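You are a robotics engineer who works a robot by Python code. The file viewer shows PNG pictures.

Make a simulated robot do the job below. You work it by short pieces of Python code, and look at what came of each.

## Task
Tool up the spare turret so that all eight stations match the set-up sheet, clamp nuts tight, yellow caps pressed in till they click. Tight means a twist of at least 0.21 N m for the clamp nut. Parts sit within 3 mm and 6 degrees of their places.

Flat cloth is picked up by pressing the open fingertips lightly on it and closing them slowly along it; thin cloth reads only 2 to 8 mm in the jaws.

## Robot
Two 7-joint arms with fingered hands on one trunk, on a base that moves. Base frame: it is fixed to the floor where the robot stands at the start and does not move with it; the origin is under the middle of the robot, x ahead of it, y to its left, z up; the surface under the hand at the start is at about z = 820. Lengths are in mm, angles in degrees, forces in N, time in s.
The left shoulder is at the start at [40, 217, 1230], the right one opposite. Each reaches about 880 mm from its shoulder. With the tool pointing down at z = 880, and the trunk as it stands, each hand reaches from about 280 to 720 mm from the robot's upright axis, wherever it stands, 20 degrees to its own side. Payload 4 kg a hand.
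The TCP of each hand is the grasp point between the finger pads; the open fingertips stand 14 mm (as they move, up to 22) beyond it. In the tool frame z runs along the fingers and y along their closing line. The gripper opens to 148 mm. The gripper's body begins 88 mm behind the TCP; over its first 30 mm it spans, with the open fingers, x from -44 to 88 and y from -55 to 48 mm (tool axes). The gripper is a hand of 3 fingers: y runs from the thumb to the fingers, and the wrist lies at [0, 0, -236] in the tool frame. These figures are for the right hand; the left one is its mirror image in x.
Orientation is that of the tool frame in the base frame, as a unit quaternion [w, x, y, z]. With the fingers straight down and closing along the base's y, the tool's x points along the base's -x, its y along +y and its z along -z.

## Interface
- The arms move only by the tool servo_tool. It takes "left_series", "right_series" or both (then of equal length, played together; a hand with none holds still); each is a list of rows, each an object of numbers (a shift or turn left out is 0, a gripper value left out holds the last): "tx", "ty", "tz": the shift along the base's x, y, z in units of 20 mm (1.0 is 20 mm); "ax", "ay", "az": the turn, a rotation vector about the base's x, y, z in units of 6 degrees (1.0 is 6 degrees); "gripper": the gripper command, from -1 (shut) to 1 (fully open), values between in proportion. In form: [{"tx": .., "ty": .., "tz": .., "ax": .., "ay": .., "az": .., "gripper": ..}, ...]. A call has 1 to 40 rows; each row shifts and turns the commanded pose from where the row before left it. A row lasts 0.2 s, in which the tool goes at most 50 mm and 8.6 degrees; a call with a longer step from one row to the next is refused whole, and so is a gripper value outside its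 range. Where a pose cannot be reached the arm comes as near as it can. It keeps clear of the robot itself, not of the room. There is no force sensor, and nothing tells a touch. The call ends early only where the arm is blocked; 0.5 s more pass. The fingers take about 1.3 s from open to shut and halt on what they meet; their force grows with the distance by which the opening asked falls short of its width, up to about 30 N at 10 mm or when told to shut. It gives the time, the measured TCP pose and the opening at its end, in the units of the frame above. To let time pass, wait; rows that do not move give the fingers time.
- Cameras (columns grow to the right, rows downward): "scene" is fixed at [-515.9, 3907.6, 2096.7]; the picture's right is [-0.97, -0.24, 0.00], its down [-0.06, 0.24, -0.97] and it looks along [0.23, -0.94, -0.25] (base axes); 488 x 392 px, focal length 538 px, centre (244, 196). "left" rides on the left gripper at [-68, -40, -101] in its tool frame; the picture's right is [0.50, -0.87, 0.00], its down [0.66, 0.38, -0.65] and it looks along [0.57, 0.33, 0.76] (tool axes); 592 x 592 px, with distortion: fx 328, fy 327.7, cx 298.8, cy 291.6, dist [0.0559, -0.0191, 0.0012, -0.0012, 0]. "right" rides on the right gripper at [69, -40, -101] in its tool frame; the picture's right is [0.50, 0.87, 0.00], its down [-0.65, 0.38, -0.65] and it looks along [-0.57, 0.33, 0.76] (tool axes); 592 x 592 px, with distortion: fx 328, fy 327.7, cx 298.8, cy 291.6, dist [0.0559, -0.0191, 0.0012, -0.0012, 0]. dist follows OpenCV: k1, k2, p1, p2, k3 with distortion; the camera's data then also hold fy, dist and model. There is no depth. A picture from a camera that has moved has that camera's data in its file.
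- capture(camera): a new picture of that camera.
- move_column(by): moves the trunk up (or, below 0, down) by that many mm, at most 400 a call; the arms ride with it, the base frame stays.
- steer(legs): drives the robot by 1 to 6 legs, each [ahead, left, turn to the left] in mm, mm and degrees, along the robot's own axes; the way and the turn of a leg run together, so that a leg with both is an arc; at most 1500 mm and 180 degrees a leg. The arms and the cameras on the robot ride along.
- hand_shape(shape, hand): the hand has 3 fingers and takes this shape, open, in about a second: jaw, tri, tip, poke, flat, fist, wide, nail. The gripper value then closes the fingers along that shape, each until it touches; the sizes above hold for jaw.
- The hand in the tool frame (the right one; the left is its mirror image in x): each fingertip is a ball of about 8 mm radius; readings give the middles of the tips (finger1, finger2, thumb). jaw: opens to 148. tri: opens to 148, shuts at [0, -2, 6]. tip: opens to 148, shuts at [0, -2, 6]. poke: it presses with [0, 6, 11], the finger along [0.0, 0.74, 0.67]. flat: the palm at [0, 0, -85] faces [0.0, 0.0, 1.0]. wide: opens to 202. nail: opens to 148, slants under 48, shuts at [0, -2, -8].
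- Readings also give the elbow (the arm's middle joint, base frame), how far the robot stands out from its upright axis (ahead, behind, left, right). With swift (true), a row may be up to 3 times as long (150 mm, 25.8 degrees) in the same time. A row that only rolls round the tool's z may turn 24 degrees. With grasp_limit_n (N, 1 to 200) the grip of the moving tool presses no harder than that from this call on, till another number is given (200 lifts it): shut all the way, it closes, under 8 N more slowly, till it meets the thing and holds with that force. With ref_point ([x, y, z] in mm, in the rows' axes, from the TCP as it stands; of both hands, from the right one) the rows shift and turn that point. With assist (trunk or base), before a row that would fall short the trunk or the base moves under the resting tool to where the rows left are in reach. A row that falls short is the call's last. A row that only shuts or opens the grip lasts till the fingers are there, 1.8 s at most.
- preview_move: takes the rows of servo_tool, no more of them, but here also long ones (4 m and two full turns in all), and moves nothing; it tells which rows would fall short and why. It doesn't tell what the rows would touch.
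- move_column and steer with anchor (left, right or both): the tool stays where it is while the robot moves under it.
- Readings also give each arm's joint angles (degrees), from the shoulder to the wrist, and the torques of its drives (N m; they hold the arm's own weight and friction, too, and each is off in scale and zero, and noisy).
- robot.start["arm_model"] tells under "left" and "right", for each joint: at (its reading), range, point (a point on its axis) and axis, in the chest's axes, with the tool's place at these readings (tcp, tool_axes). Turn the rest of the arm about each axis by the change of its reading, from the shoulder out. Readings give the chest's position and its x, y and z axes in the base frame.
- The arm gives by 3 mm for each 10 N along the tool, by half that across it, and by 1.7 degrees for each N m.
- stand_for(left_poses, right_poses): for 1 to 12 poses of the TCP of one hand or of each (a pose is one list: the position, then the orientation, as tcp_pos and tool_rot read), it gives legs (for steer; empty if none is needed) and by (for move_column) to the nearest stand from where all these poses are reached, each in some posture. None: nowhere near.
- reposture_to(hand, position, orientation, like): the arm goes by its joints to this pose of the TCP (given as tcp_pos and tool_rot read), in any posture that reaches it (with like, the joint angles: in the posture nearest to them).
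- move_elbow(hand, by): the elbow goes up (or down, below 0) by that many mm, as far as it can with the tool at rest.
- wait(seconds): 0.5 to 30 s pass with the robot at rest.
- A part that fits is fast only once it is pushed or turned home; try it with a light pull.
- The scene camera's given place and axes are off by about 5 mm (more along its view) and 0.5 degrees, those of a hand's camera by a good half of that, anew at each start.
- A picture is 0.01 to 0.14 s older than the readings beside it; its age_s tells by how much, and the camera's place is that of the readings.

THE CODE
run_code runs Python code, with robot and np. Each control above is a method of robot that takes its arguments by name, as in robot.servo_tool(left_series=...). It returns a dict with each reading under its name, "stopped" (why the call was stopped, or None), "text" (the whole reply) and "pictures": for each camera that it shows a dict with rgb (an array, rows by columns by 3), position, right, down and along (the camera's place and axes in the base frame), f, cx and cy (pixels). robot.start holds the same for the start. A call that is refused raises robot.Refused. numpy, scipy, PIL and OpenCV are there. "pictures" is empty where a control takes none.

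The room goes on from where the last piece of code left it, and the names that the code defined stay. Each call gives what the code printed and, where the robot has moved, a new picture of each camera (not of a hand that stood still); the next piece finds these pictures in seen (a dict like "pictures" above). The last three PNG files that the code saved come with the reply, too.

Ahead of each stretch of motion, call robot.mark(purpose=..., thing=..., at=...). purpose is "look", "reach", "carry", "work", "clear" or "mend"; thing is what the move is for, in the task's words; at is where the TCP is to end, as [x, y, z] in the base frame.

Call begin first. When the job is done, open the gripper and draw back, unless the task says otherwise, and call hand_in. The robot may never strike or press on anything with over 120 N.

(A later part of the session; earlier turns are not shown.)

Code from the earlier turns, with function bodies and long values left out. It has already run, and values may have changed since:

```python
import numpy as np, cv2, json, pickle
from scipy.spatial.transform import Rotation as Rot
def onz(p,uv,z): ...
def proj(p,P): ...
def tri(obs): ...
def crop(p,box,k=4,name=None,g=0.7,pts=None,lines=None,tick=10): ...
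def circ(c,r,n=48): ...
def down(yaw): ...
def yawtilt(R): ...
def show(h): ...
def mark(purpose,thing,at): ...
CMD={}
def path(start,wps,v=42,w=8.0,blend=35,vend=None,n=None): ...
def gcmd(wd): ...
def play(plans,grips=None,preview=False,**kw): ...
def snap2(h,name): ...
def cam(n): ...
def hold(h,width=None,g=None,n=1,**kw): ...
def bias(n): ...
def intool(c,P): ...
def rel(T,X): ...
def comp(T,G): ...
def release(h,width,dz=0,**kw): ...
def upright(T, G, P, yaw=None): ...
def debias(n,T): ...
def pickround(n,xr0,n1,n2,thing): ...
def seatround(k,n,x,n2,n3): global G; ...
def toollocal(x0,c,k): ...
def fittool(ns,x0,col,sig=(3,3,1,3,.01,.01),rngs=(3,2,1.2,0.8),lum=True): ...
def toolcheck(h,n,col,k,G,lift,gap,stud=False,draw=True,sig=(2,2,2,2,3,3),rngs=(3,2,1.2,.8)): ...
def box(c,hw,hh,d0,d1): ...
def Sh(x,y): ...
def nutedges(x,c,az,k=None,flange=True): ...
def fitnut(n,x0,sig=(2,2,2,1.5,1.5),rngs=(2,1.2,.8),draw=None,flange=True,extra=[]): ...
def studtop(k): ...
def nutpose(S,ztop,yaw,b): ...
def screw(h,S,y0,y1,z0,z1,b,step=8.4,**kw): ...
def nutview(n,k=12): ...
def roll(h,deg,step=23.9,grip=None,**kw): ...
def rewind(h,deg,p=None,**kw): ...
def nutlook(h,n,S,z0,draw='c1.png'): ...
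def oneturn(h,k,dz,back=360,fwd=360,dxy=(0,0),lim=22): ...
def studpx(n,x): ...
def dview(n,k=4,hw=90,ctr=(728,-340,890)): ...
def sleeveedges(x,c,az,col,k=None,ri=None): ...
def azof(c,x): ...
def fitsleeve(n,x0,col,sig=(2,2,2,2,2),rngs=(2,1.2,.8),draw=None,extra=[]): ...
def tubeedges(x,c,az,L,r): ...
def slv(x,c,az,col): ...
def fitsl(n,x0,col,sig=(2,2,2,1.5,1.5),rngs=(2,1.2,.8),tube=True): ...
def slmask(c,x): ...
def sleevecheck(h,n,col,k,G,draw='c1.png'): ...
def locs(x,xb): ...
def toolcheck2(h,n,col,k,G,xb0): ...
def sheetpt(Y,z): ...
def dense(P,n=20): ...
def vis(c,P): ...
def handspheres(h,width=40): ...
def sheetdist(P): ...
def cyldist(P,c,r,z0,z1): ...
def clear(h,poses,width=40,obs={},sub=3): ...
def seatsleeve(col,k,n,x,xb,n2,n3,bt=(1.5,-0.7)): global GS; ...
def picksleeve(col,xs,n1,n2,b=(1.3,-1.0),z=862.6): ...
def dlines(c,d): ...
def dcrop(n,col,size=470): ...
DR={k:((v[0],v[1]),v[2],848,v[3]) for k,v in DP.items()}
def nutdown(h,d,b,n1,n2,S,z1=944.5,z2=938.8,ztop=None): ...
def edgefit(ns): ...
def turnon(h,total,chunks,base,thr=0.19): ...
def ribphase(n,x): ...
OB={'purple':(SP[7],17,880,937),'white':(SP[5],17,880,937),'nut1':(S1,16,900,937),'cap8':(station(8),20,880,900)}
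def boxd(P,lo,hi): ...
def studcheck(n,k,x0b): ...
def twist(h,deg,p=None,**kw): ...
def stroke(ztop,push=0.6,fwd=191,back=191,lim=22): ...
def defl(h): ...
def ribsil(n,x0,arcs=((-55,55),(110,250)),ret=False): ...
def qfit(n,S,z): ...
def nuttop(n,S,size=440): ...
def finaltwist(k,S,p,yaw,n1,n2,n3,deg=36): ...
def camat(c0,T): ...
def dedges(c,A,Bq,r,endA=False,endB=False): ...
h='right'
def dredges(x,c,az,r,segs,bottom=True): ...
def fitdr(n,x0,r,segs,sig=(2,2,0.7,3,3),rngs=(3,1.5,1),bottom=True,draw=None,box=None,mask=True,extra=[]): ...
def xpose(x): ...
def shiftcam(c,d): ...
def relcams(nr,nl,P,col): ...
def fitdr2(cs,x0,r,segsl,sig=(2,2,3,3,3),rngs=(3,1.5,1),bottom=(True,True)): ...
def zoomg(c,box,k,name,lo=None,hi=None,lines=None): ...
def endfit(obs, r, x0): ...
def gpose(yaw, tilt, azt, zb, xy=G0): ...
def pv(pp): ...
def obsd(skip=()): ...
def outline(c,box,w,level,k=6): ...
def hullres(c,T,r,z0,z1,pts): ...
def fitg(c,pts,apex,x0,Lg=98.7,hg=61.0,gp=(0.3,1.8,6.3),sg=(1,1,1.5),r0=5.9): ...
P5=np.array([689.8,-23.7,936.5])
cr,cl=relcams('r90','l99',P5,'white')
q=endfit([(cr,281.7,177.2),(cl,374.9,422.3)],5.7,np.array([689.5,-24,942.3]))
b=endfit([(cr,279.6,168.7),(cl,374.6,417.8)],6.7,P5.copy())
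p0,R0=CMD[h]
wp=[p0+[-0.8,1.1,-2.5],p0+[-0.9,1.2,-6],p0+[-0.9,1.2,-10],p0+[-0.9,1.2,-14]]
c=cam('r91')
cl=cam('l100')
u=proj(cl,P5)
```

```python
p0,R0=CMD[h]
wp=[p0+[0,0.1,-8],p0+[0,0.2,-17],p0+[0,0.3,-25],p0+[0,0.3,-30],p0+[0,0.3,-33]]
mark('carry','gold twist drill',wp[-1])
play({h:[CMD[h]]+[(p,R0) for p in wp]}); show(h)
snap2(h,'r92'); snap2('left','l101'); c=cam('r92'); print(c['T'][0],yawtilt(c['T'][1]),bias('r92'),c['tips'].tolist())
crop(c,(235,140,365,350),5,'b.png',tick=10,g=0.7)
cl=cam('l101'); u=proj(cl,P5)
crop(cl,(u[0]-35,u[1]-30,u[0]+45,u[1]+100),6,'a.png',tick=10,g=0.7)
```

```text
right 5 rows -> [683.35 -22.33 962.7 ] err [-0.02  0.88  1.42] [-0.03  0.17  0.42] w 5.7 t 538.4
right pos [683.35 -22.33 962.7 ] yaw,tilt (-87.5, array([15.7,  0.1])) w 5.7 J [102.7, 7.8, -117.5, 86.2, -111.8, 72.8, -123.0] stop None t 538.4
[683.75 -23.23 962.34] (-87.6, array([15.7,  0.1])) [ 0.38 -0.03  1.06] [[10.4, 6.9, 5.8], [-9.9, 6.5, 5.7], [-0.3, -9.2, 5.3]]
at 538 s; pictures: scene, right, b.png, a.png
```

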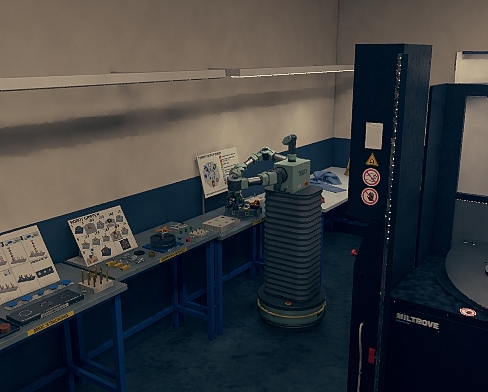

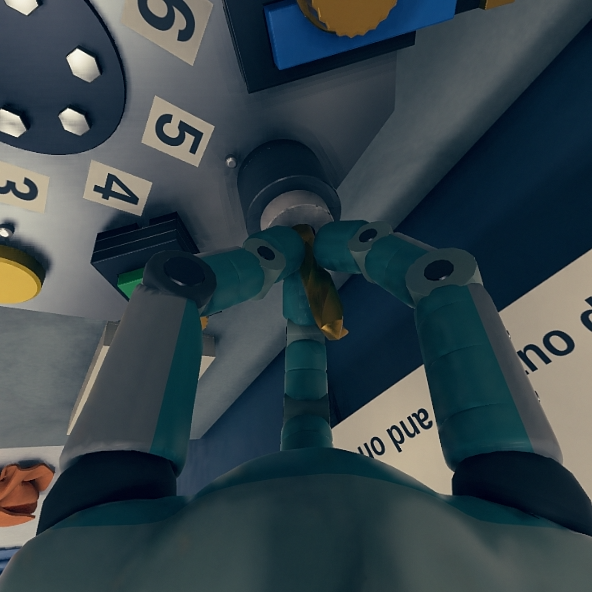

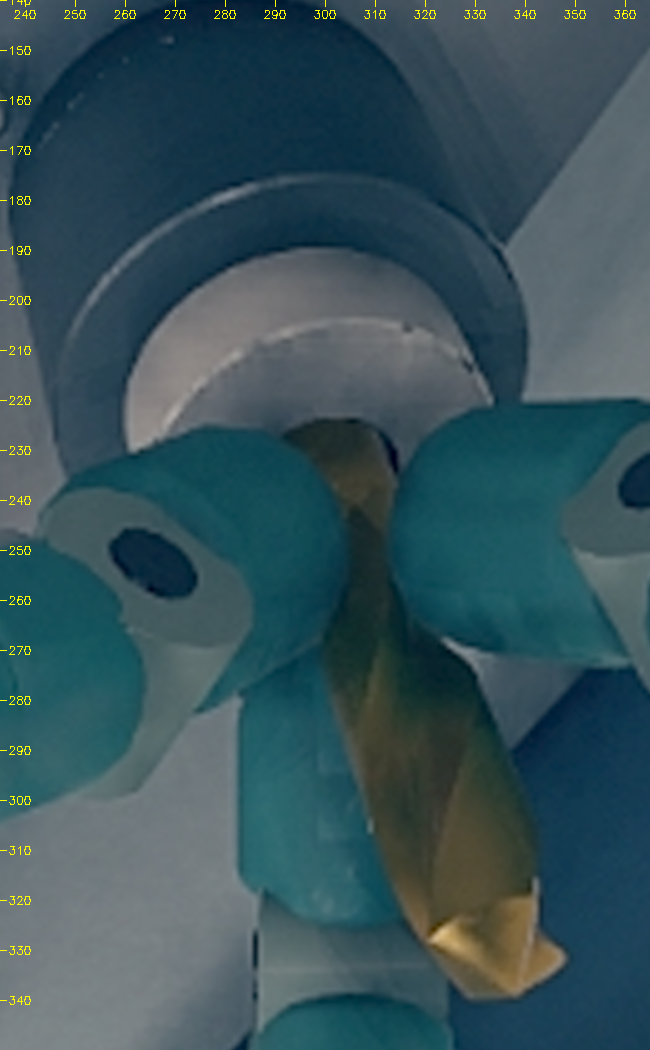

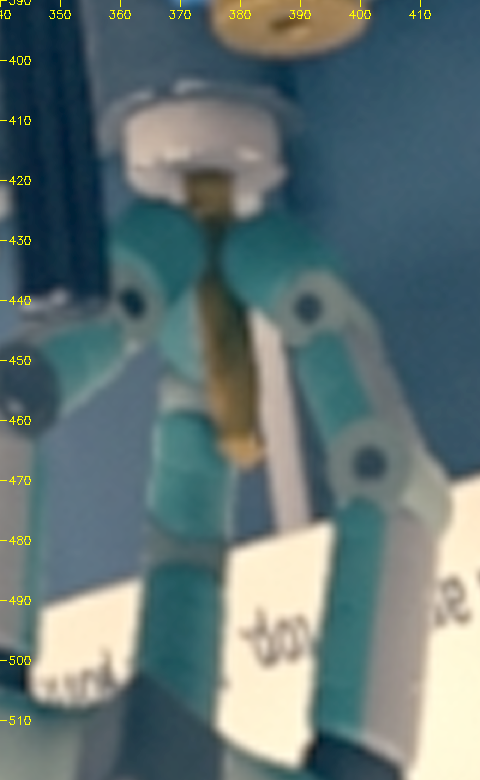

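```python
OB['golddrill']=(P5,6,880,995)
p0,R0=CMD[h]
Rs=down(240); S0=np.array([729.4,-429.2])
ts=np.r_[S0,888.]-Rs.apply([0.5,1.6,0]); bs=np.array([2.2,-1.3,-0.5])
e=ts-bs+[0,0,30]
up=[CMD[h]]+[(p0+[0,0,dz],R0) for dz in (12,34,56)]
rest=path(up[-1],[(p0+[-3,-28,68],R0),(np.array([684,-290,1000.]),None),(e+[-14,16,20],Rs)],v=42,blend=25)
pp=up+rest[1:]+[(e+[-3,3,7],Rs),(e+[0,0,1.5],Rs),(e,Rs)]
cc=clear(h,[(p+[1,0,0],R) for p,R in pp],28,obs=obsd()); print(cc)
for p,R in pp: print(np.round(p),round(yawtilt(R)[0]%360),np.round(yawtilt(R)[1]))
print(pv(pp+[(e-[0,0,30],Rs)]))
```

```text
{'sheet': (22.9, [699, -351, 969]), 'purple': (102.3, [684, -23, 961]), 'white': (5.1, [684, -23, 961]), 'nut1': (134.4, [684, -23, 961]), 'cap8': (139.9, [684, -23, 961]), 'nut6': (53.4, [684, -23, 961]), 'nut4': (50.0, [684, -23, 961]), 'orange': (124.1, [684, -23, 961]), 'reamer': (49.6, [684, -23, 961]), 'golddrill': (5.1, [684, -23, 961]), 'silver': (12.7, [727, -428, 918])}
[683. -23. 961.] 272 [16.  0.]
[683. -23. 973.] 272 [16.  0.]
[683. -23. 995.] 272 [16.  0.]
[ 683.  -23. 1017.] 272 [16.  0.]
[ 682.  -40. 1024.] 272 [16.  0.]
[ 681.  -72. 1027.] 272 [16.  0.]
[ 681. -113. 1022.] 272 [16.  0.]
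[ 682. -153. 1017.] 272 [16.  0.]
[ 683. -193. 1012.] 272 [16.  0.]
[ 683. -234. 1007.] 272 [16.  0.]
[ 684. -274. 1002.] 272 [16.  0.]
[ 688. -307.  991.] 267 [14. -0.]
[ 694. -334.  978.] 260 [10. -1.]
[ 700. -360.  965.] 253 [ 7. -1.]
[ 706. -385.  952.] 247 [ 3. -1.]
[ 709. -402.  943.] 242 [ 1. -0.]
[ 712. -412.  938.] 240 [-0. -0.]
[ 723. -425.  926.] 240 [0. 0.]
[ 726. -428.  920.] 240 [0. 0.]
[ 726. -428.  918.] 240 [0. 0.]
20 rows; every row is in reach
right fingertips at the last pose, as now bent (base frame): [[550.0, -649.0, 883.0], [534.0, -662.0, 883.0], [532.0, -644.0, 883.0]]
at 538 s; pictures: scene
```

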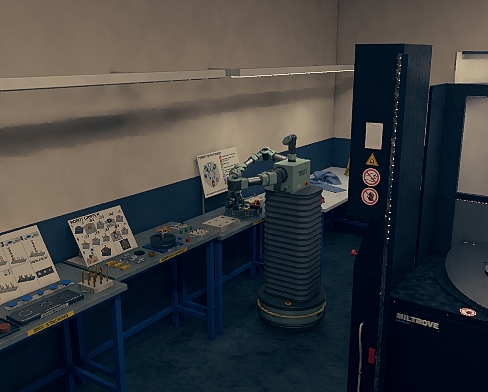

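```python
mark('clear','gold twist drill',up[-1][0])
release(h,28,grasp_limit_n=200)
t=ts-bs
pp2=pp[:15]+[(np.array([713,-408,940.]),pp[15][1]),(t+[-4,6,40],Rs),(t+[-0.5,0.5,27],Rs),(t+[0,0,13],Rs),(t+[0,0,3],Rs),(t,Rs)]
print(clear(h,[(p+[1.5,-1,0],R) for p,R in pp2],28,obs=obsd()))
mark('reach','silver spot drill',t)
play({h:pp2}); show(h)
snap2(h,'r93'); snap2('left','l102'); c=cam('r93'); print(c['T'][0],yawtilt(c['T'][1]),bias('r93'),c['tips'].tolist(),ts)
crop(c,(240,180,370,320),7,'b.png',tick=10,g=0.8,lines=dlines(c,[729.4,-429.2,4,898]))
cl=cam('l102'); u=proj(cl,P5)
crop(cl,(u[0]-35,u[1]-30,u[0]+45,u[1]+100),6,'a.png',tick=10,g=0.7)
```

```text
right grip -> 26.5 [[18.8, 10.8, 6.1], [-19.2, 11.4, 5.7], [0.2, -21.6, 5.0]] None t 539.6
{'sheet': (23.0, [699, -352, 969]), 'purple': (103.3, [685, -24, 961]), 'white': (4.9, [685, -24, 961]), 'nut1': (134.8, [685, -24, 961]), 'cap8': (140.7, [685, -24, 961]), 'nut6': (54.3, [685, -24, 961]), 'nut4': (49.6, [685, -24, 961]), 'orange': (124.0, [685, -24, 961]), 'reamer': (50.2, [685, -24, 961]), 'golddrill': (5.5, [685, -24, 961]), 'silver': (7.8, [727, -429, 888])}
right 20 rows -> [ 728.1  -427.14  889.9 ] err [2.53 0.4  1.4 ] [-0.07  0.09  0.75] w 26.9 t 544.8
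right pos [ 728.1  -427.14  889.9 ] yaw,tilt (-119.3, array([-0.1, -0.1])) w 26.9 J [91.2, 36.1, -122.5, 47.8, -89.4, 79.9, -166.6] stop None t 544.8
[ 727.51 -428.16  888.83] (-119.4, array([-0.1, -0. ])) [ 1.94 -0.62  0.33] [[18.8, 10.8, 6.1], [-19.2, 11.4, 5.7], [0.2, -21.6, 5.0]] [ 727.76 -428.83  888.  ]
at 545 s; pictures: scene, right, b.png, a.png
```

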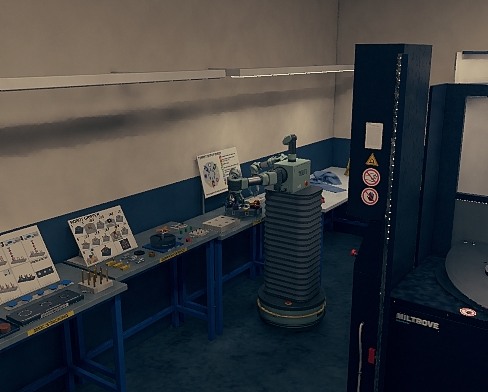

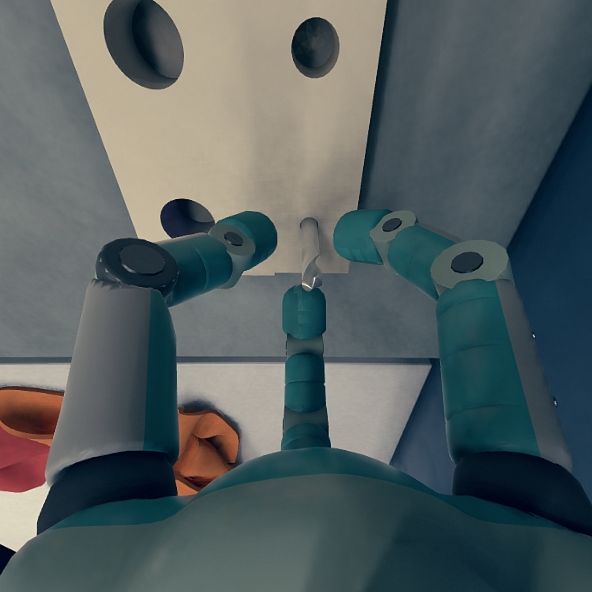

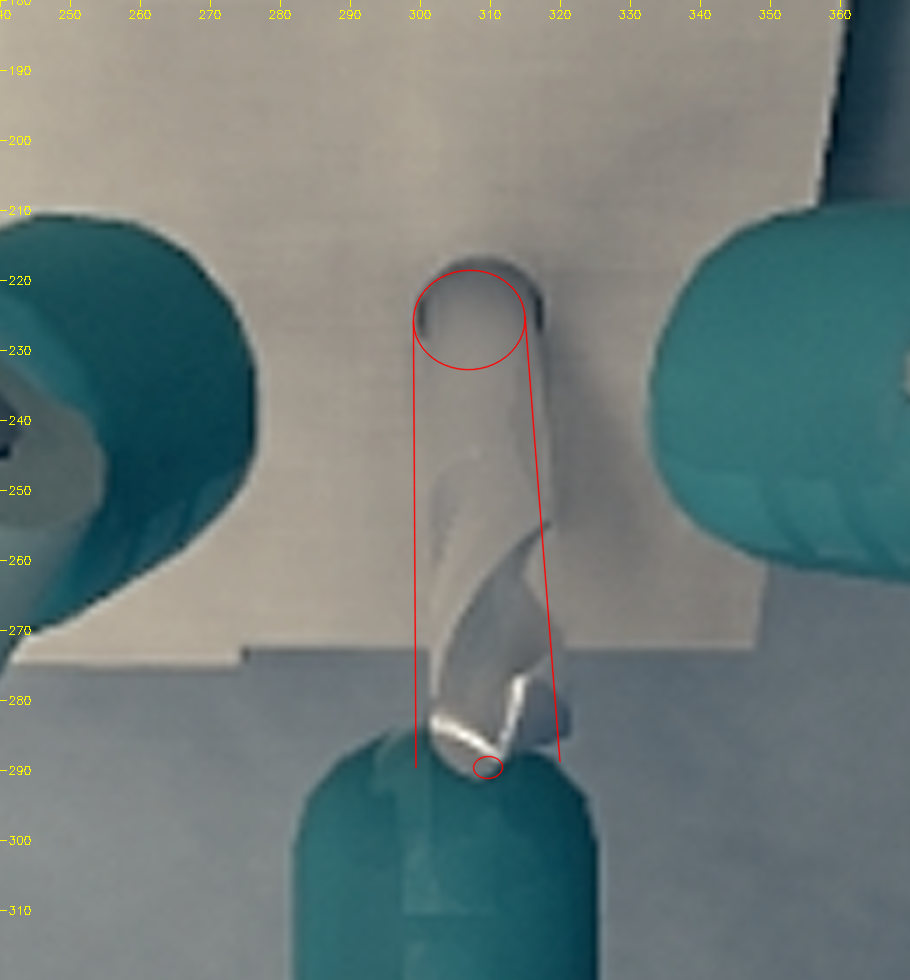

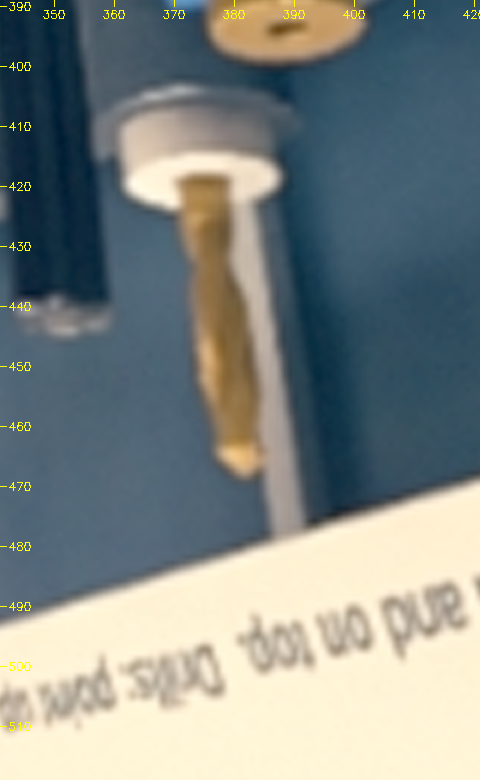

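```python
c=cam('r93'); f=onz(c,(308.3,224.8),848.5); print(f,intool(c,f),onz(c,(311.5,288.5),897.5))
p0,R0=CMD[h]; t=p0+[1.6,-0.4,-1.0]
mark('reach','silver spot drill',t)
play({h:[CMD[h],(t,R0)]},grips={h:gcmd(18)})
hold(h,g=-1,grasp_limit_n=8)
show(h)
snap2(h,'r94'); c=cam('r94'); print(c['T'][0],yawtilt(c['T'][1]),bias('r94'),c['tips'].tolist())
crop(c,(240,180,370,320),7,'b.png',tick=10,g=0.8,lines=dlines(c,[f[0],f[1],4,898]))
```

```text
[ 730.06 -428.71  848.5 ] [ 0.82  2.55 40.32] [ 730.13 -429.07  897.5 ]
right 1 rows -> [ 729.75 -428.45  887.9 ] err [ 2.58 -0.52  0.4 ] [0.01 0.16 0.75] w 18.7 t 545.5
right grip -> 9.2 [[7.0, 4.5, 4.2], [-7.8, 5.2, 4.9], [-0.5, -10.8, 4.7]] None t 547.0
right pos [ 729.9  -428.29  888.3 ] yaw,tilt (-119.3, array([-0.2,  0. ])) w 9.2 J [90.7, 35.6, -122.4, 46.5, -89.2, 80.2, -167.3] stop None t 547.0
[ 728.46 -428.97  888.42] (-119.4, array([-0.1,  0. ])) [ 1.3  -1.04  0.92] [[7.0, 4.5, 4.2], [-7.8, 5.2, 4.9], [-0.5, -10.8, 4.7]]
at 547 s; pictures: scene, right, b.png
```

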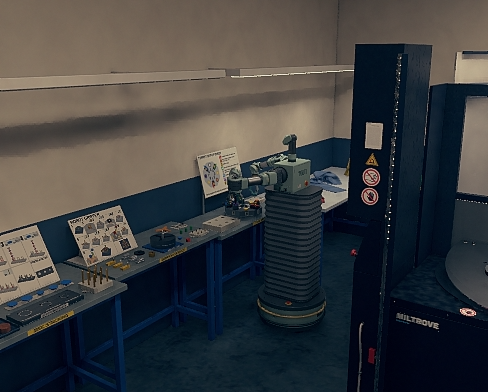

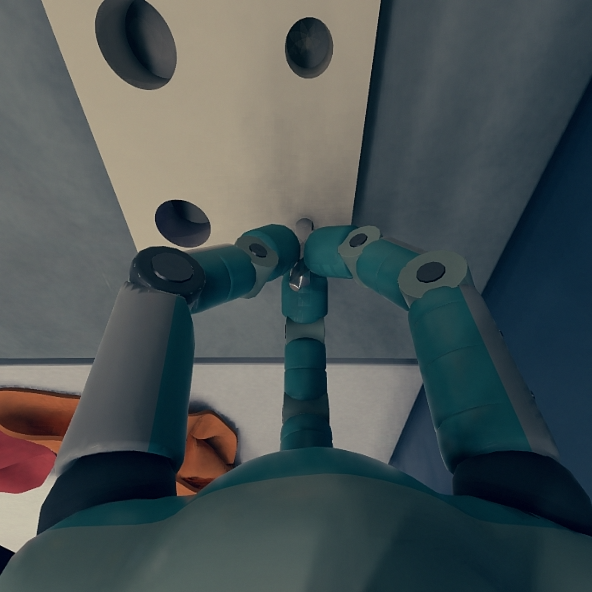

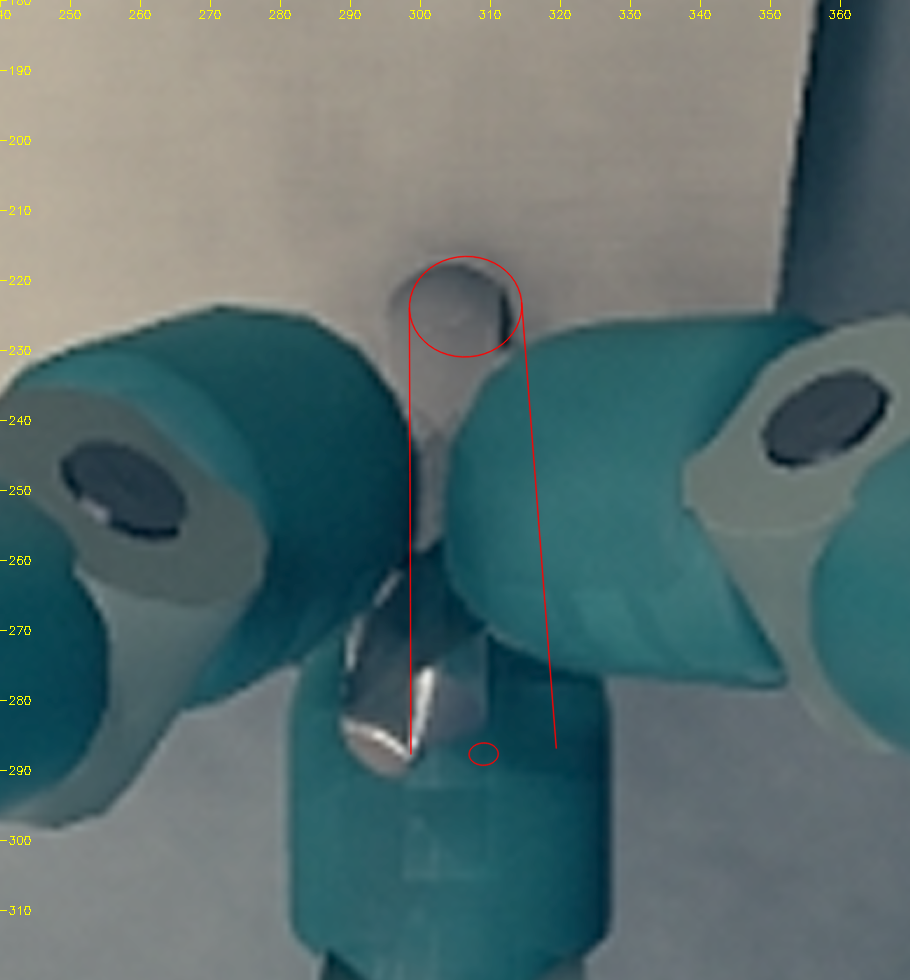

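```python
p0=CMD[h][0].copy()
wp=[p0+[1.4,0,2],p0+[1.6,0,9],p0+[1.6,0,19],p0+[1.6,0,30],p0+[0,0.5,42],p0+[-5,2,52]]
pp=[CMD[h]]+[(p,CMD[h][1]) for p in wp]
mark('carry','silver spot drill',wp[-1])
play({h:pp}); show(h)
snap2(h,'r95'); c=cam('r95'); print(c['T'][0],yawtilt(c['T'][1]),bias('r95'),c['tips'].tolist())
crop(c,(250,170,360,310),7,'b.png',tick=10,g=0.8)
zoomg(c,(285,175,330,235),16,'a.png')
```

```text
right 6 rows -> [ 722.7  -426.33  940.  ] err [ 0.53 -0.4   0.5 ] [-0.   -0.    0.75] w 9.0 t 548.7
right pos [ 722.7  -426.33  940.  ] yaw,tilt (-119.3, array([0., 0.])) w 9.0 J [98.0, 38.4, -123.9, 54.1, -91.3, 84.1, -164.9] stop None t 548.7
[ 722.3  -426.52  939.64] (-119.3, array([-0., -0.])) [ 0.13 -0.59  0.14] [[7.0, 4.5, 4.2], [-7.8, 5.2, 4.9], [-0.5, -10.8, 4.7]]
at 549 s; pictures: scene, right, b.png, a.png
```

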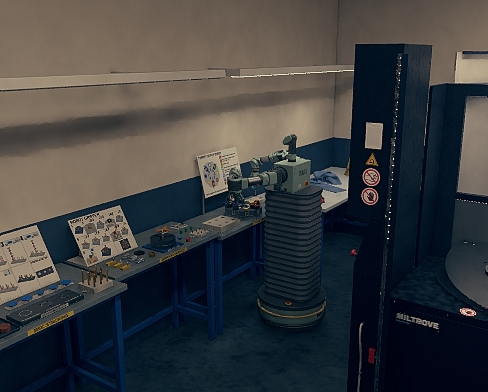

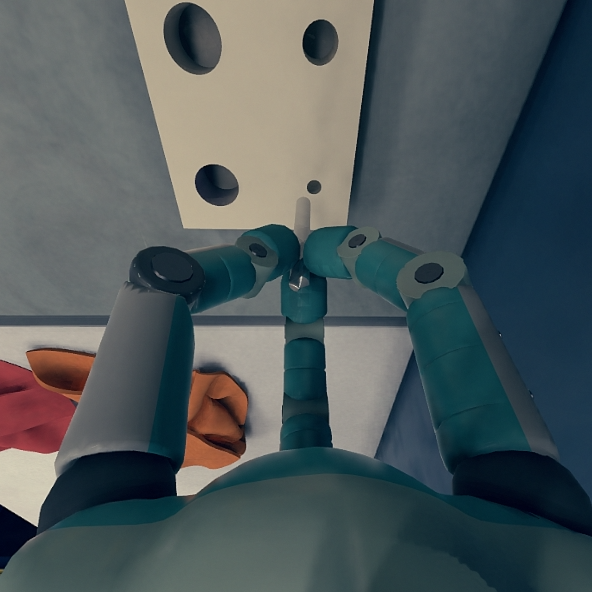

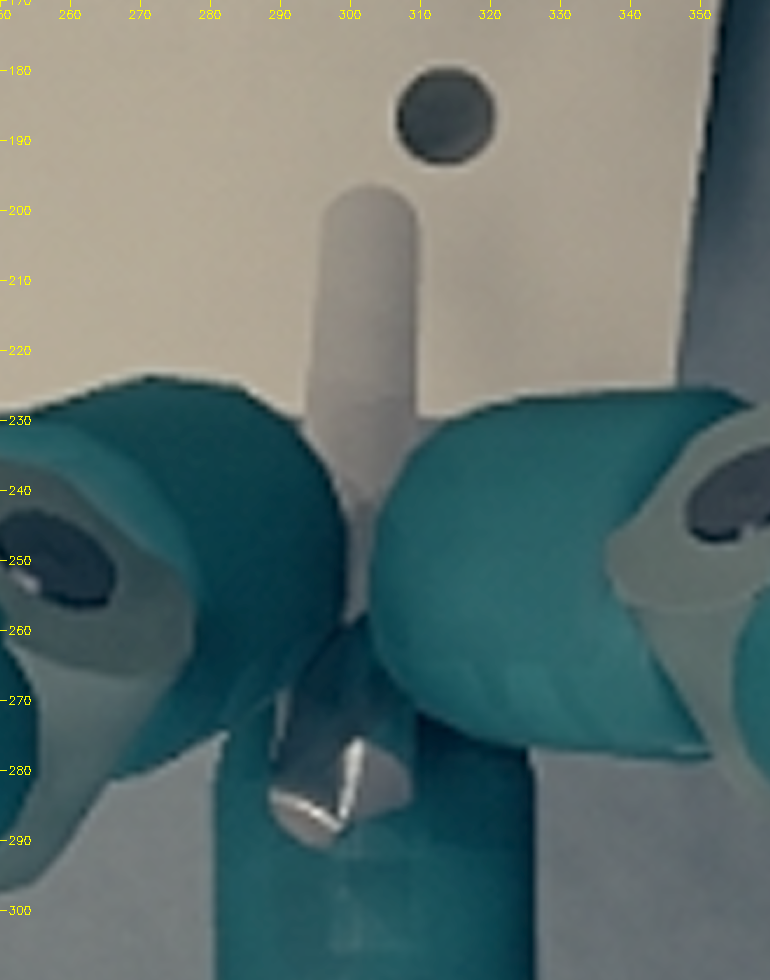

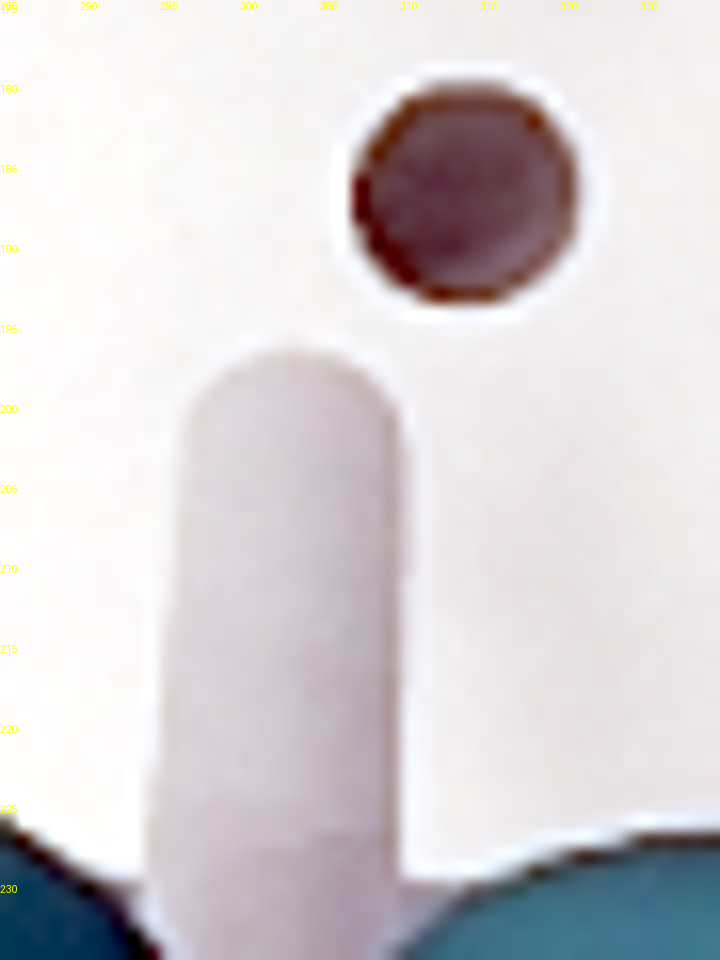

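```python
c=cam('r95'); print(c['rgb'][205,302],c['rgb'][205,290],c['rgb'][205,315],c['rgb'][205,297])
pts,a=outline(c,(290,194,314,222),(-1,-1,0),-283)
print(len(pts))
for Lg,hg in ((73.5,58.5),(70,55),(67,52)):
    x95=fitg(c,pts,np.array([298.7,288.0]),[724.5,-427,939.64-(hg+6),0,0],Lg=Lg,hg=hg,gp=(-0.3,-1.3,5.9),sg=(1,1,1),r0=3.9)
    print(Lg,intool(c,x95[:3]))
# the rack hole's depth and the apex before the grip
print(tri([(cam('r93'),(311.5,288.5)),(cam('r87'),(188.5,428.5)),(cam('r86'),(217.5,390))]))
zoomg(cam('r87'),(170,350,210,440),10,'a.png')
```

```text
[123 118 108] [162 150 131] [144 135 120] [132 124 112]
86
[ 722.72 -426.66  875.66   -0.1    -2.2     4.05] cost 2.62 grip [-0.93 -1.56  5.53] sd [0.07 0.45 0.9  0.33 0.17 0.06] apex [-0.02 -0.03]
73.5 [ 0.1   0.46 63.99]
[ 722.64 -425.02  878.99    1.37   -2.24    3.98] cost 2.11 grip [-0.73 -1.66  5.71] sd [0.07 0.42 0.84 0.34 0.17 0.06] apex [-0.02 -0.02]
70 [ 1.49 -0.41 60.65]
[ 722.58 -423.61  881.86    2.79   -2.29    3.93] cost 1.85 grip [-0.54 -1.75  5.88] sd [0.07 0.4  0.8  0.36 0.18 0.06] apex [-0.03  0.  ]
67 [ 2.69 -1.16 57.78]
(array([ 730.35, -431.3 ,  894.78]), [0.2, 0.7, 0.6])
at 549 s; pictures: a.png
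```

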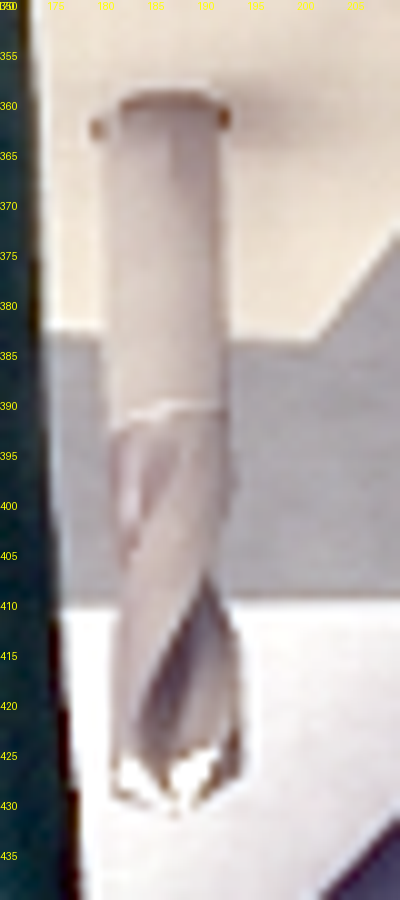

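```python
c=cam('r95')
x95=fitg(c,pts,np.array([298.7,288.0]),[722.7,-426.7,875.6,0,-2],Lg=73.5,hg=58.5,gp=(-0.3,-1.3,5.9),sg=(1,1,1),r0=3.9)
Gs=rel(c['T'],xpose(x95))
P2=np.array([498.1,-103.15,936.5])
Tt=upright(c['T'],Gs,P2+[0,0,6],yaw=246); print(Tt[0],yawtilt(Tt[1]))
dR=Rot.from_rotvec(np.radians([0.1,0.15,0.35])); Re=dR.inv()*Tt[1]
e=Tt[0]-np.array([1.3,0.2,0.5])
DR.pop('silver',None)
pp=path(CMD[h],[(np.array([660,-360,1005.]),None),(np.array([570,-220,1024.]),None),(e+[24,-40,18],Re)],v=42,blend=30)
pp=pp[:-1]
pp+=[(e+[21,-34,17],Re),(e+[7,-12,13],Re),(e+[1,-2,7],Re),(e+[0,0,2.5],Re),(e,Re)]
for p,R in pp: print(np.round(p),np.round(p+R.apply(Gs[0])))
print(clear(h,[(p+[1.3,0,0.5],R) for p,R in pp+[(e-[0,0,47],Re)]],26,obs=obsd()))
print(pv(pp+[(e-[0,0,47],Re)]))
```

```text
[ 722.72 -426.66  875.66   -0.1    -2.2     4.05] cost 2.62 grip [-0.93 -1.56  5.53] sd [0.07 0.45 0.9  0.33 0.17 0.06] apex [-0.02 -0.03]
[ 500.12 -102.93 1006.45] (-114.0, array([-2.2, -0.1]))
[ 722. -426.  940.] [ 723. -426.  876.]
[ 712. -415.  950.] [ 713. -415.  886.]
[ 694. -396.  969.] [ 695. -397.  905.]
[ 672. -373.  992.] [ 673. -373.  928.]
[ 650. -343. 1007.] [ 650. -344.  943.]
[ 628. -310. 1012.] [ 628. -310.  948.]
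[ 606. -277. 1016.] [ 607. -277.  952.]
[ 585. -243. 1021.] [ 585. -243.  957.]
[ 564. -210. 1024.] [ 564. -210.  960.]
[ 544. -177. 1024.] [ 543. -177.  960.]
[ 530. -155. 1024.] [ 529. -155.  960.]
[ 520. -137. 1023.] [ 518. -137.  959.]
[ 506. -115. 1019.] [ 504. -115.  955.]
[ 500. -105. 1013.] [ 498. -105.  949.]
[ 499. -103. 1008.] [ 497. -103.  944.]
[ 499. -103. 1006.] [ 497. -103.  942.]
{'sheet': (43.4, [723, -426, 940]), 'purple': (145.6, [500, -103, 959]), 'white': (135.7, [500, -103, 959]), 'nut1': (44.3, [500, -103, 959]), 'cap8': (128.1, [500, -103, 959]), 'nut6': (153.7, [500, -103, 959]), 'nut4': (108.2, [500, -103, 959]), 'orange': (7.2, [500, -103, 959]), 'reamer': (121.7, [500, -103, 959]), 'golddrill': (132.2, [500, -103, 959])}
16 rows; every row is in reach
right fingertips at the last pose, as now bent (base frame): [[443.0, -266.0, 954.0], [433.0, -277.0, 954.0], [427.0, -260.0, 955.0]]
at 549 s; pictures: scene
```

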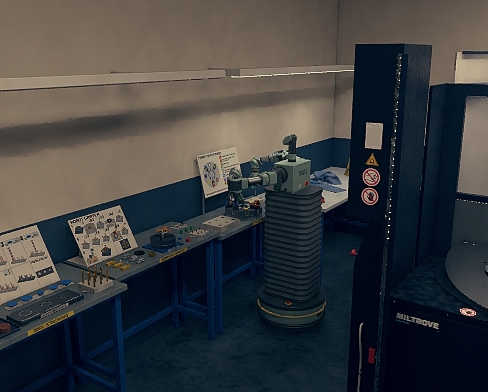

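```python
pp2=pp[:10]+[(e+[24,-42,18],Re),(e+[9,-15,14],Re),(e+[1.5,-2.5,7.5],Re),(e+[0,0,2.5],Re),(e,Re)]
mark('carry','silver spot drill',e)
play({h:pp2}); show(h)
snap2(h,'r96'); snap2('left','l103'); c=cam('r96'); print(c['T'][0],yawtilt(c['T'][1]),bias('r96'),c['tips'].tolist())
X=comp(c['T'],Gs); print(X[0],X[1].apply([0,0,100]))
cr,cl=relcams('r96','l103',P2,'orange')
zoomg(cr,(283,180,323,225),18,'b.png',lines=[circ(P2,4.8)])
u=proj(cl,P2); print(u)
zoomg(cl,(u[0]-20,u[1]-12,u[0]+20,u[1]+24),22,'a.png',lines=[circ(P2,16.9)])
crop(cl,(u[0]-35,u[1]-30,u[0]+45,u[1]+100),6,'c.png',tick=10,g=0.7)
```

```text
right 14 rows -> [ 501.08 -102.5  1006.9 ] err [2.26 0.62 0.95] [0.14 0.2  0.87] w 8.0 t 552.4
right pos [ 501.08 -102.5  1006.9 ] yaw,tilt (-113.5, array([-2.3, -0.1])) w 8.0 J [110.5, 24.6, -113.0, 120.1, -101.4, 81.6, -90.4] stop None t 552.4
[ 500.1  -103.23 1007.02] (-113.7, array([-2.2, -0.1])) [ 1.28 -0.11  1.07] [[7.0, 4.5, 4.2], [-8.1, 3.9, 5.2], [-0.5, -10.8, 4.7]]
[ 498.13 -103.48  943.07] [ -0.07   0.02 100.  ]
r96 sleeve seen off by [-0.27  0.35 -0.17] {'n': 176, 'tot': 230, 'inl': 0.95, 'rms': 0.35, 'sd': array([0.03, 0.03])}
l103 sleeve seen off by [-1.29  0.2  -1.39] {'n': 177, 'tot': 230, 'inl': 0.93, 'rms': 0.43, 'sd': array([0.11, 0.07])}
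[224.17 417.53]
at 552 s; pictures: scene, right, b.png, a.png, c.png
```

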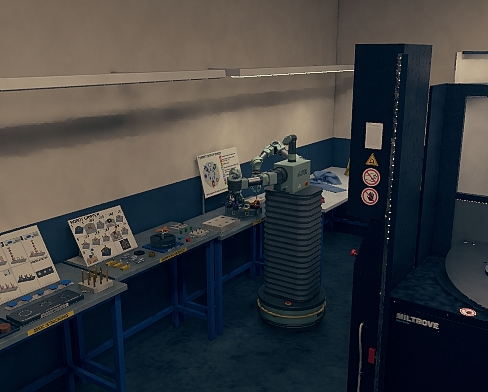

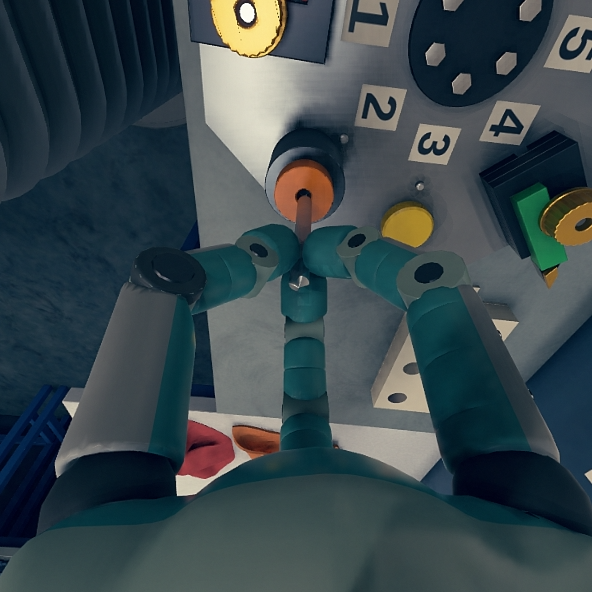

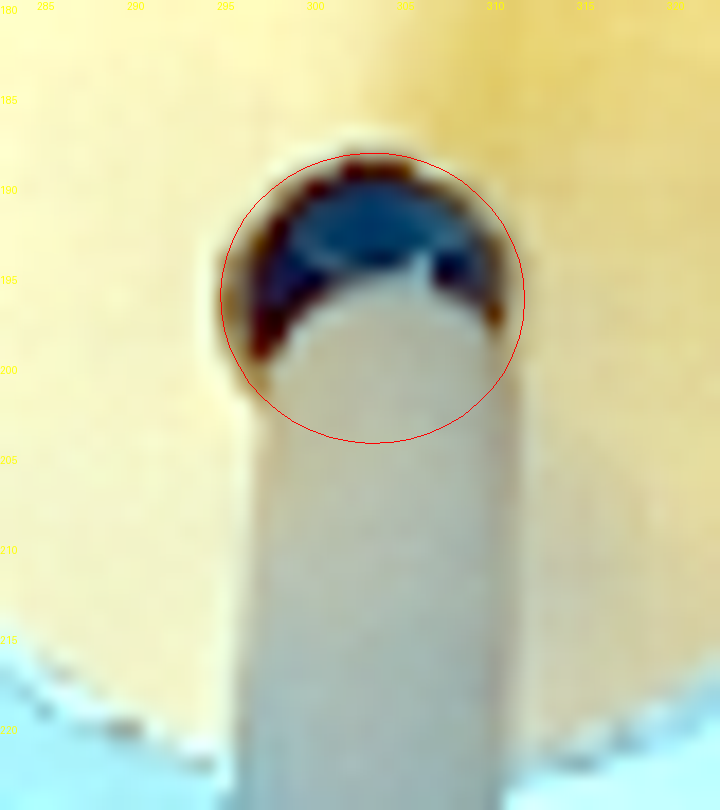

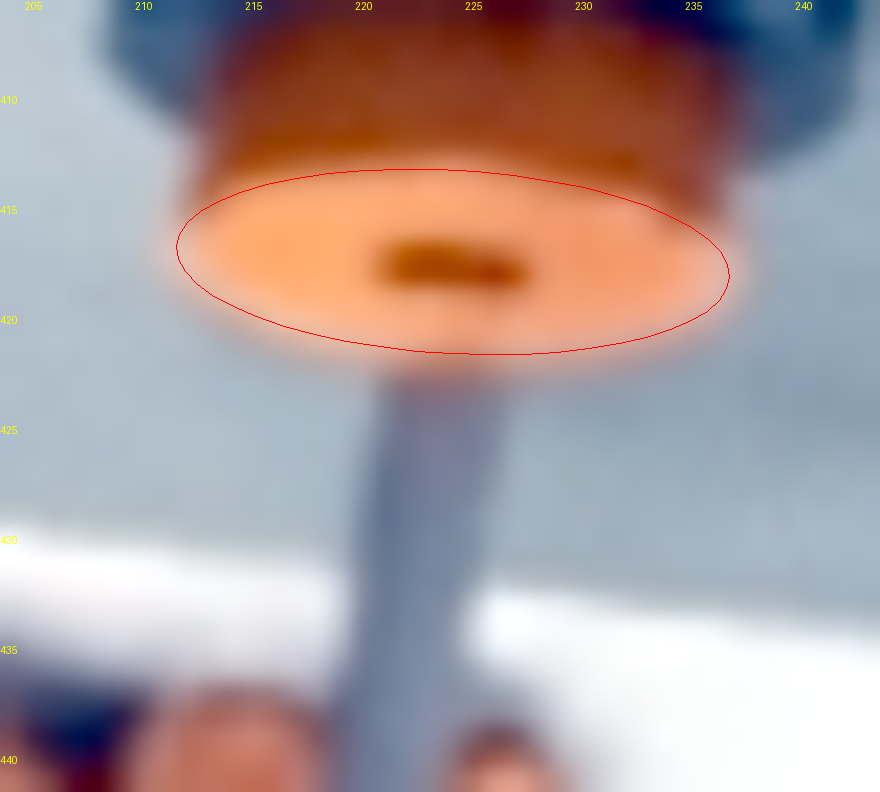

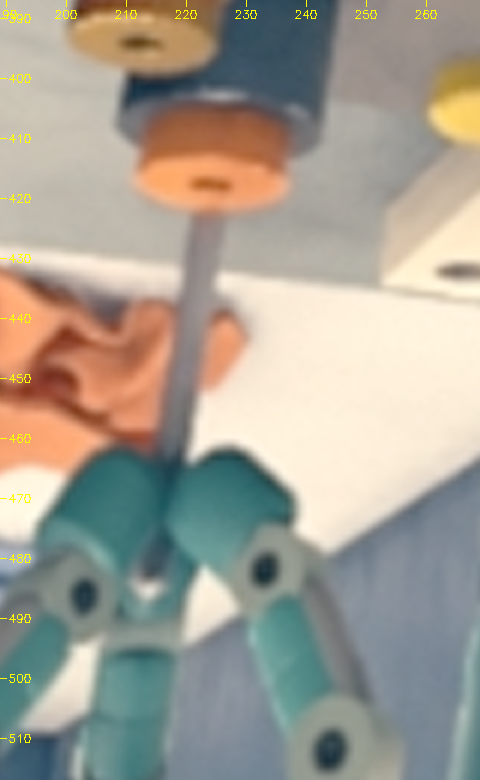

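```python
for vt in (421.3,421.8,422.3):
    q=endfit([(cr,304.1,195.6),(cl,223.6,vt)],3.9,np.array([498.3,-103,943.]))
b=endfit([(cr,303.2,188.0),(cl,224.1,416.3)],4.8,P2.copy())
zoomg(cr,(283,265,318,300),16,'b.png'); zoomg(cl,(200,470,228,495),20,'a.png')
print(tri([(cr,(298.2,288.3)),(cl,(213.4,486.5))]))
print(cr['position'],cl['position'])
```

```text
[ 498.78 -103.91  942.45] [-0.1   0.01  0.23  0.02]
[ 498.76 -103.57  943.2 ] [-0.08  0.01  0.2   0.02]
[ 498.75 -103.23  943.95] [-0.07  0.01  0.16  0.01]
[ 498.09 -103.16  936.48] [-0.02  0.    0.05  0.  ]
(array([ 498.08, -103.87, 1016.94]), [0.2, 0.1])
[ 492.83  -22.5  1113.54] [ 406.9   361.06 1090.51]
at 552 s; pictures: b.png, a.png
```

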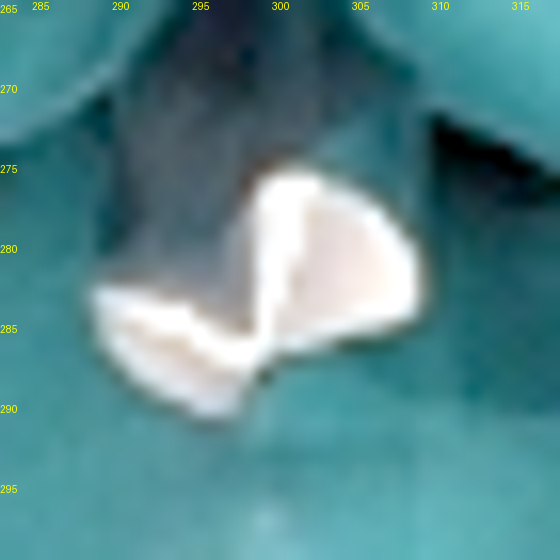

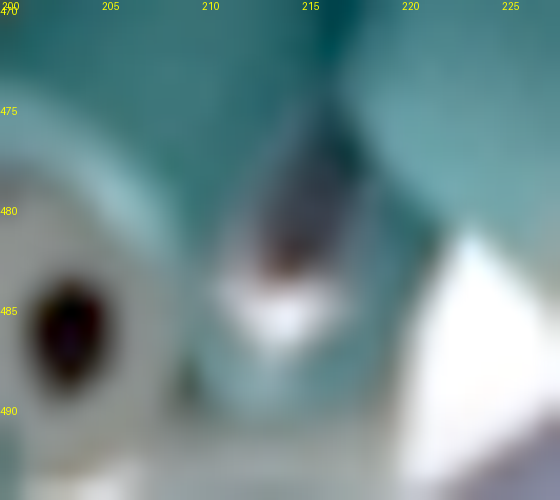

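```python
p0,R0=CMD[h]
wp=[p0+[-0.8,0.6,-3],p0+[-0.9,0.7,-6.5],p0+[-0.9,0.7,-10],p0+[-0.9,0.7,-14]]
mark('carry','silver spot drill',wp[-1])
play({h:[CMD[h]]+[(p,R0) for p in wp]}); show(h)
snap2(h,'r97'); snap2('left','l104'); c=cam('r97'); print(c['T'][0],yawtilt(c['T'][1]),bias('r97'),c['tips'].tolist())
crop(c,(250,160,360,310),6,'b.png',tick=10,g=0.7)
cl=cam('l104'); u=proj(cl,P2)
crop(cl,(u[0]-35,u[1]-30,u[0]+45,u[1]+100),6,'a.png',tick=10,g=0.7)
```

```text
right 4 rows -> [ 500.53 -102.17  992.  ] err [2.61 0.26 0.05] [0.14 0.2  0.76] w 8.1 t 553.6
right pos [ 500.53 -102.17  992.  ] yaw,tilt (-113.6, array([-2.3, -0.1])) w 8.1 J [109.4, 23.9, -114.7, 120.3, -102.6, 79.5, -88.7] stop None t 553.6
[ 499.7  -102.96  992.45] (-113.8, array([-2.2, -0.1])) [ 1.79 -0.53  0.5 ] [[7.0, 4.5, 4.2], [-8.1, 3.9, 5.2], [-0.5, -10.8, 4.7]]
at 554 s; pictures: scene, right, b.png, a.png
```

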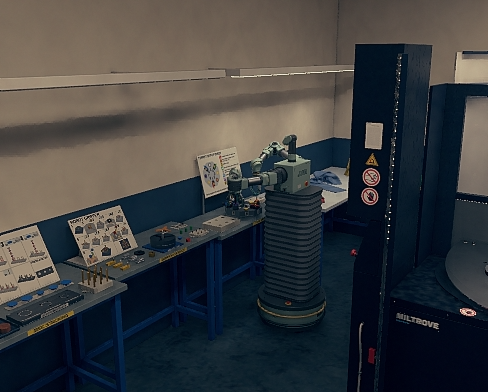

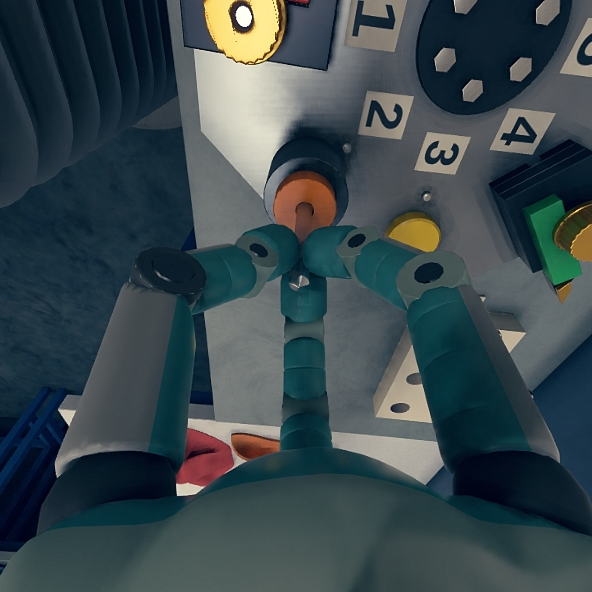

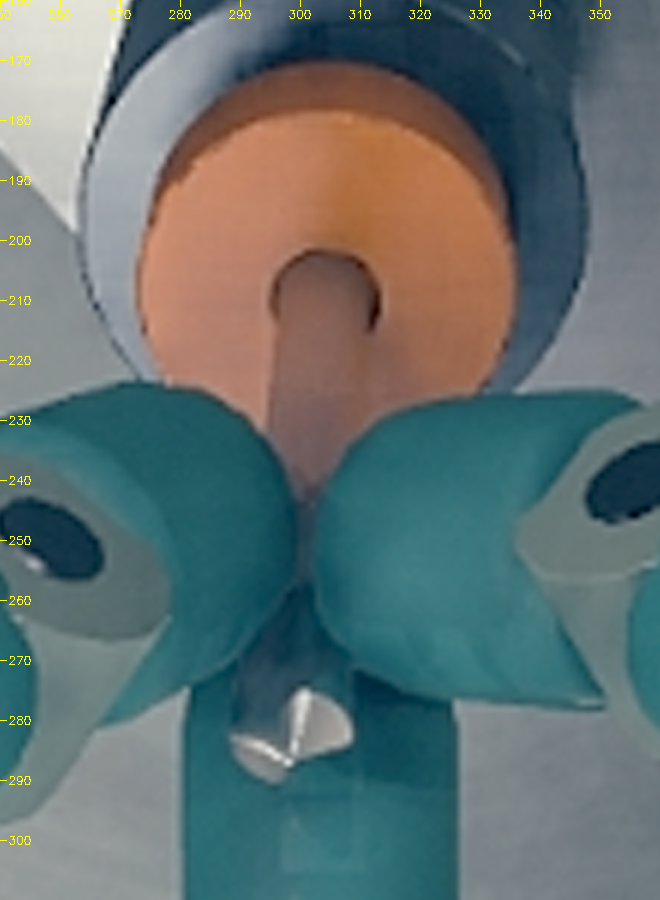

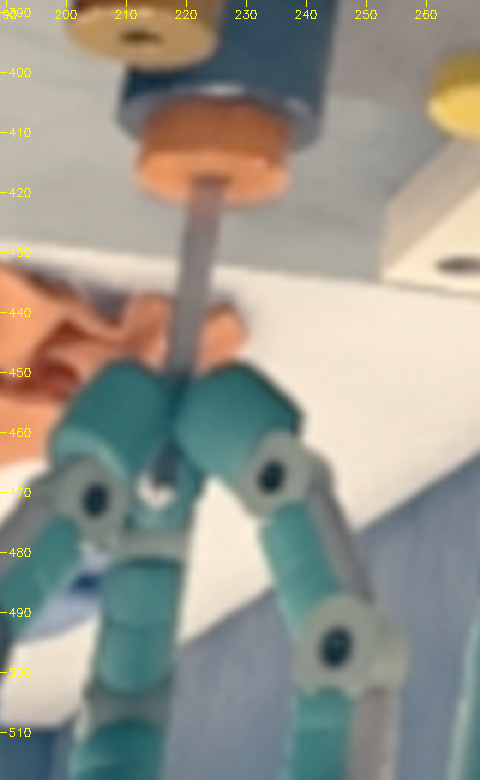

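```python
p0,R0=CMD[h]
wp=[p0+[0,0.1,-8],p0+[0,0.2,-17],p0+[0,0.3,-26],p0+[0,0.3,-31.5],p0+[0,0.3,-34.3]]
mark('carry','silver spot drill',wp[-1])
play({h:[CMD[h]]+[(p,R0) for p in wp]}); show(h)
snap2(h,'r98'); snap2('left','l105'); c=cam('r98'); print(c['T'][0],yawtilt(c['T'][1]),bias('r98'),c['tips'].tolist())
crop(c,(250,160,360,310),6,'b.png',tick=10,g=0.7)
cl=cam('l105'); u=proj(cl,P2)
crop(cl,(u[0]-35,u[1]-30,u[0]+45,u[1]+100),6,'a.png',tick=10,g=0.7)
```

```text
right 5 rows -> [ 500.85 -102.16  960.6 ] err [ 2.93 -0.03  2.95] [0.22 0.12 0.61] w 8.0 t 555.2
right pos [ 500.85 -102.16  960.6 ] yaw,tilt (-113.8, array([-2.2, -0. ])) w 8.0 J [105.7, 23.3, -116.8, 119.9, -106.7, 77.1, -86.1] stop None t 555.2
[ 499.59 -102.65  959.66] (-113.8, array([-2.1, -0.1])) [ 1.68 -0.52  2.  ] [[7.0, 4.5, 4.2], [-8.1, 3.9, 5.2], [-0.5, -10.8, 4.7]]
at 555 s; pictures: scene, right, b.png, a.png
```

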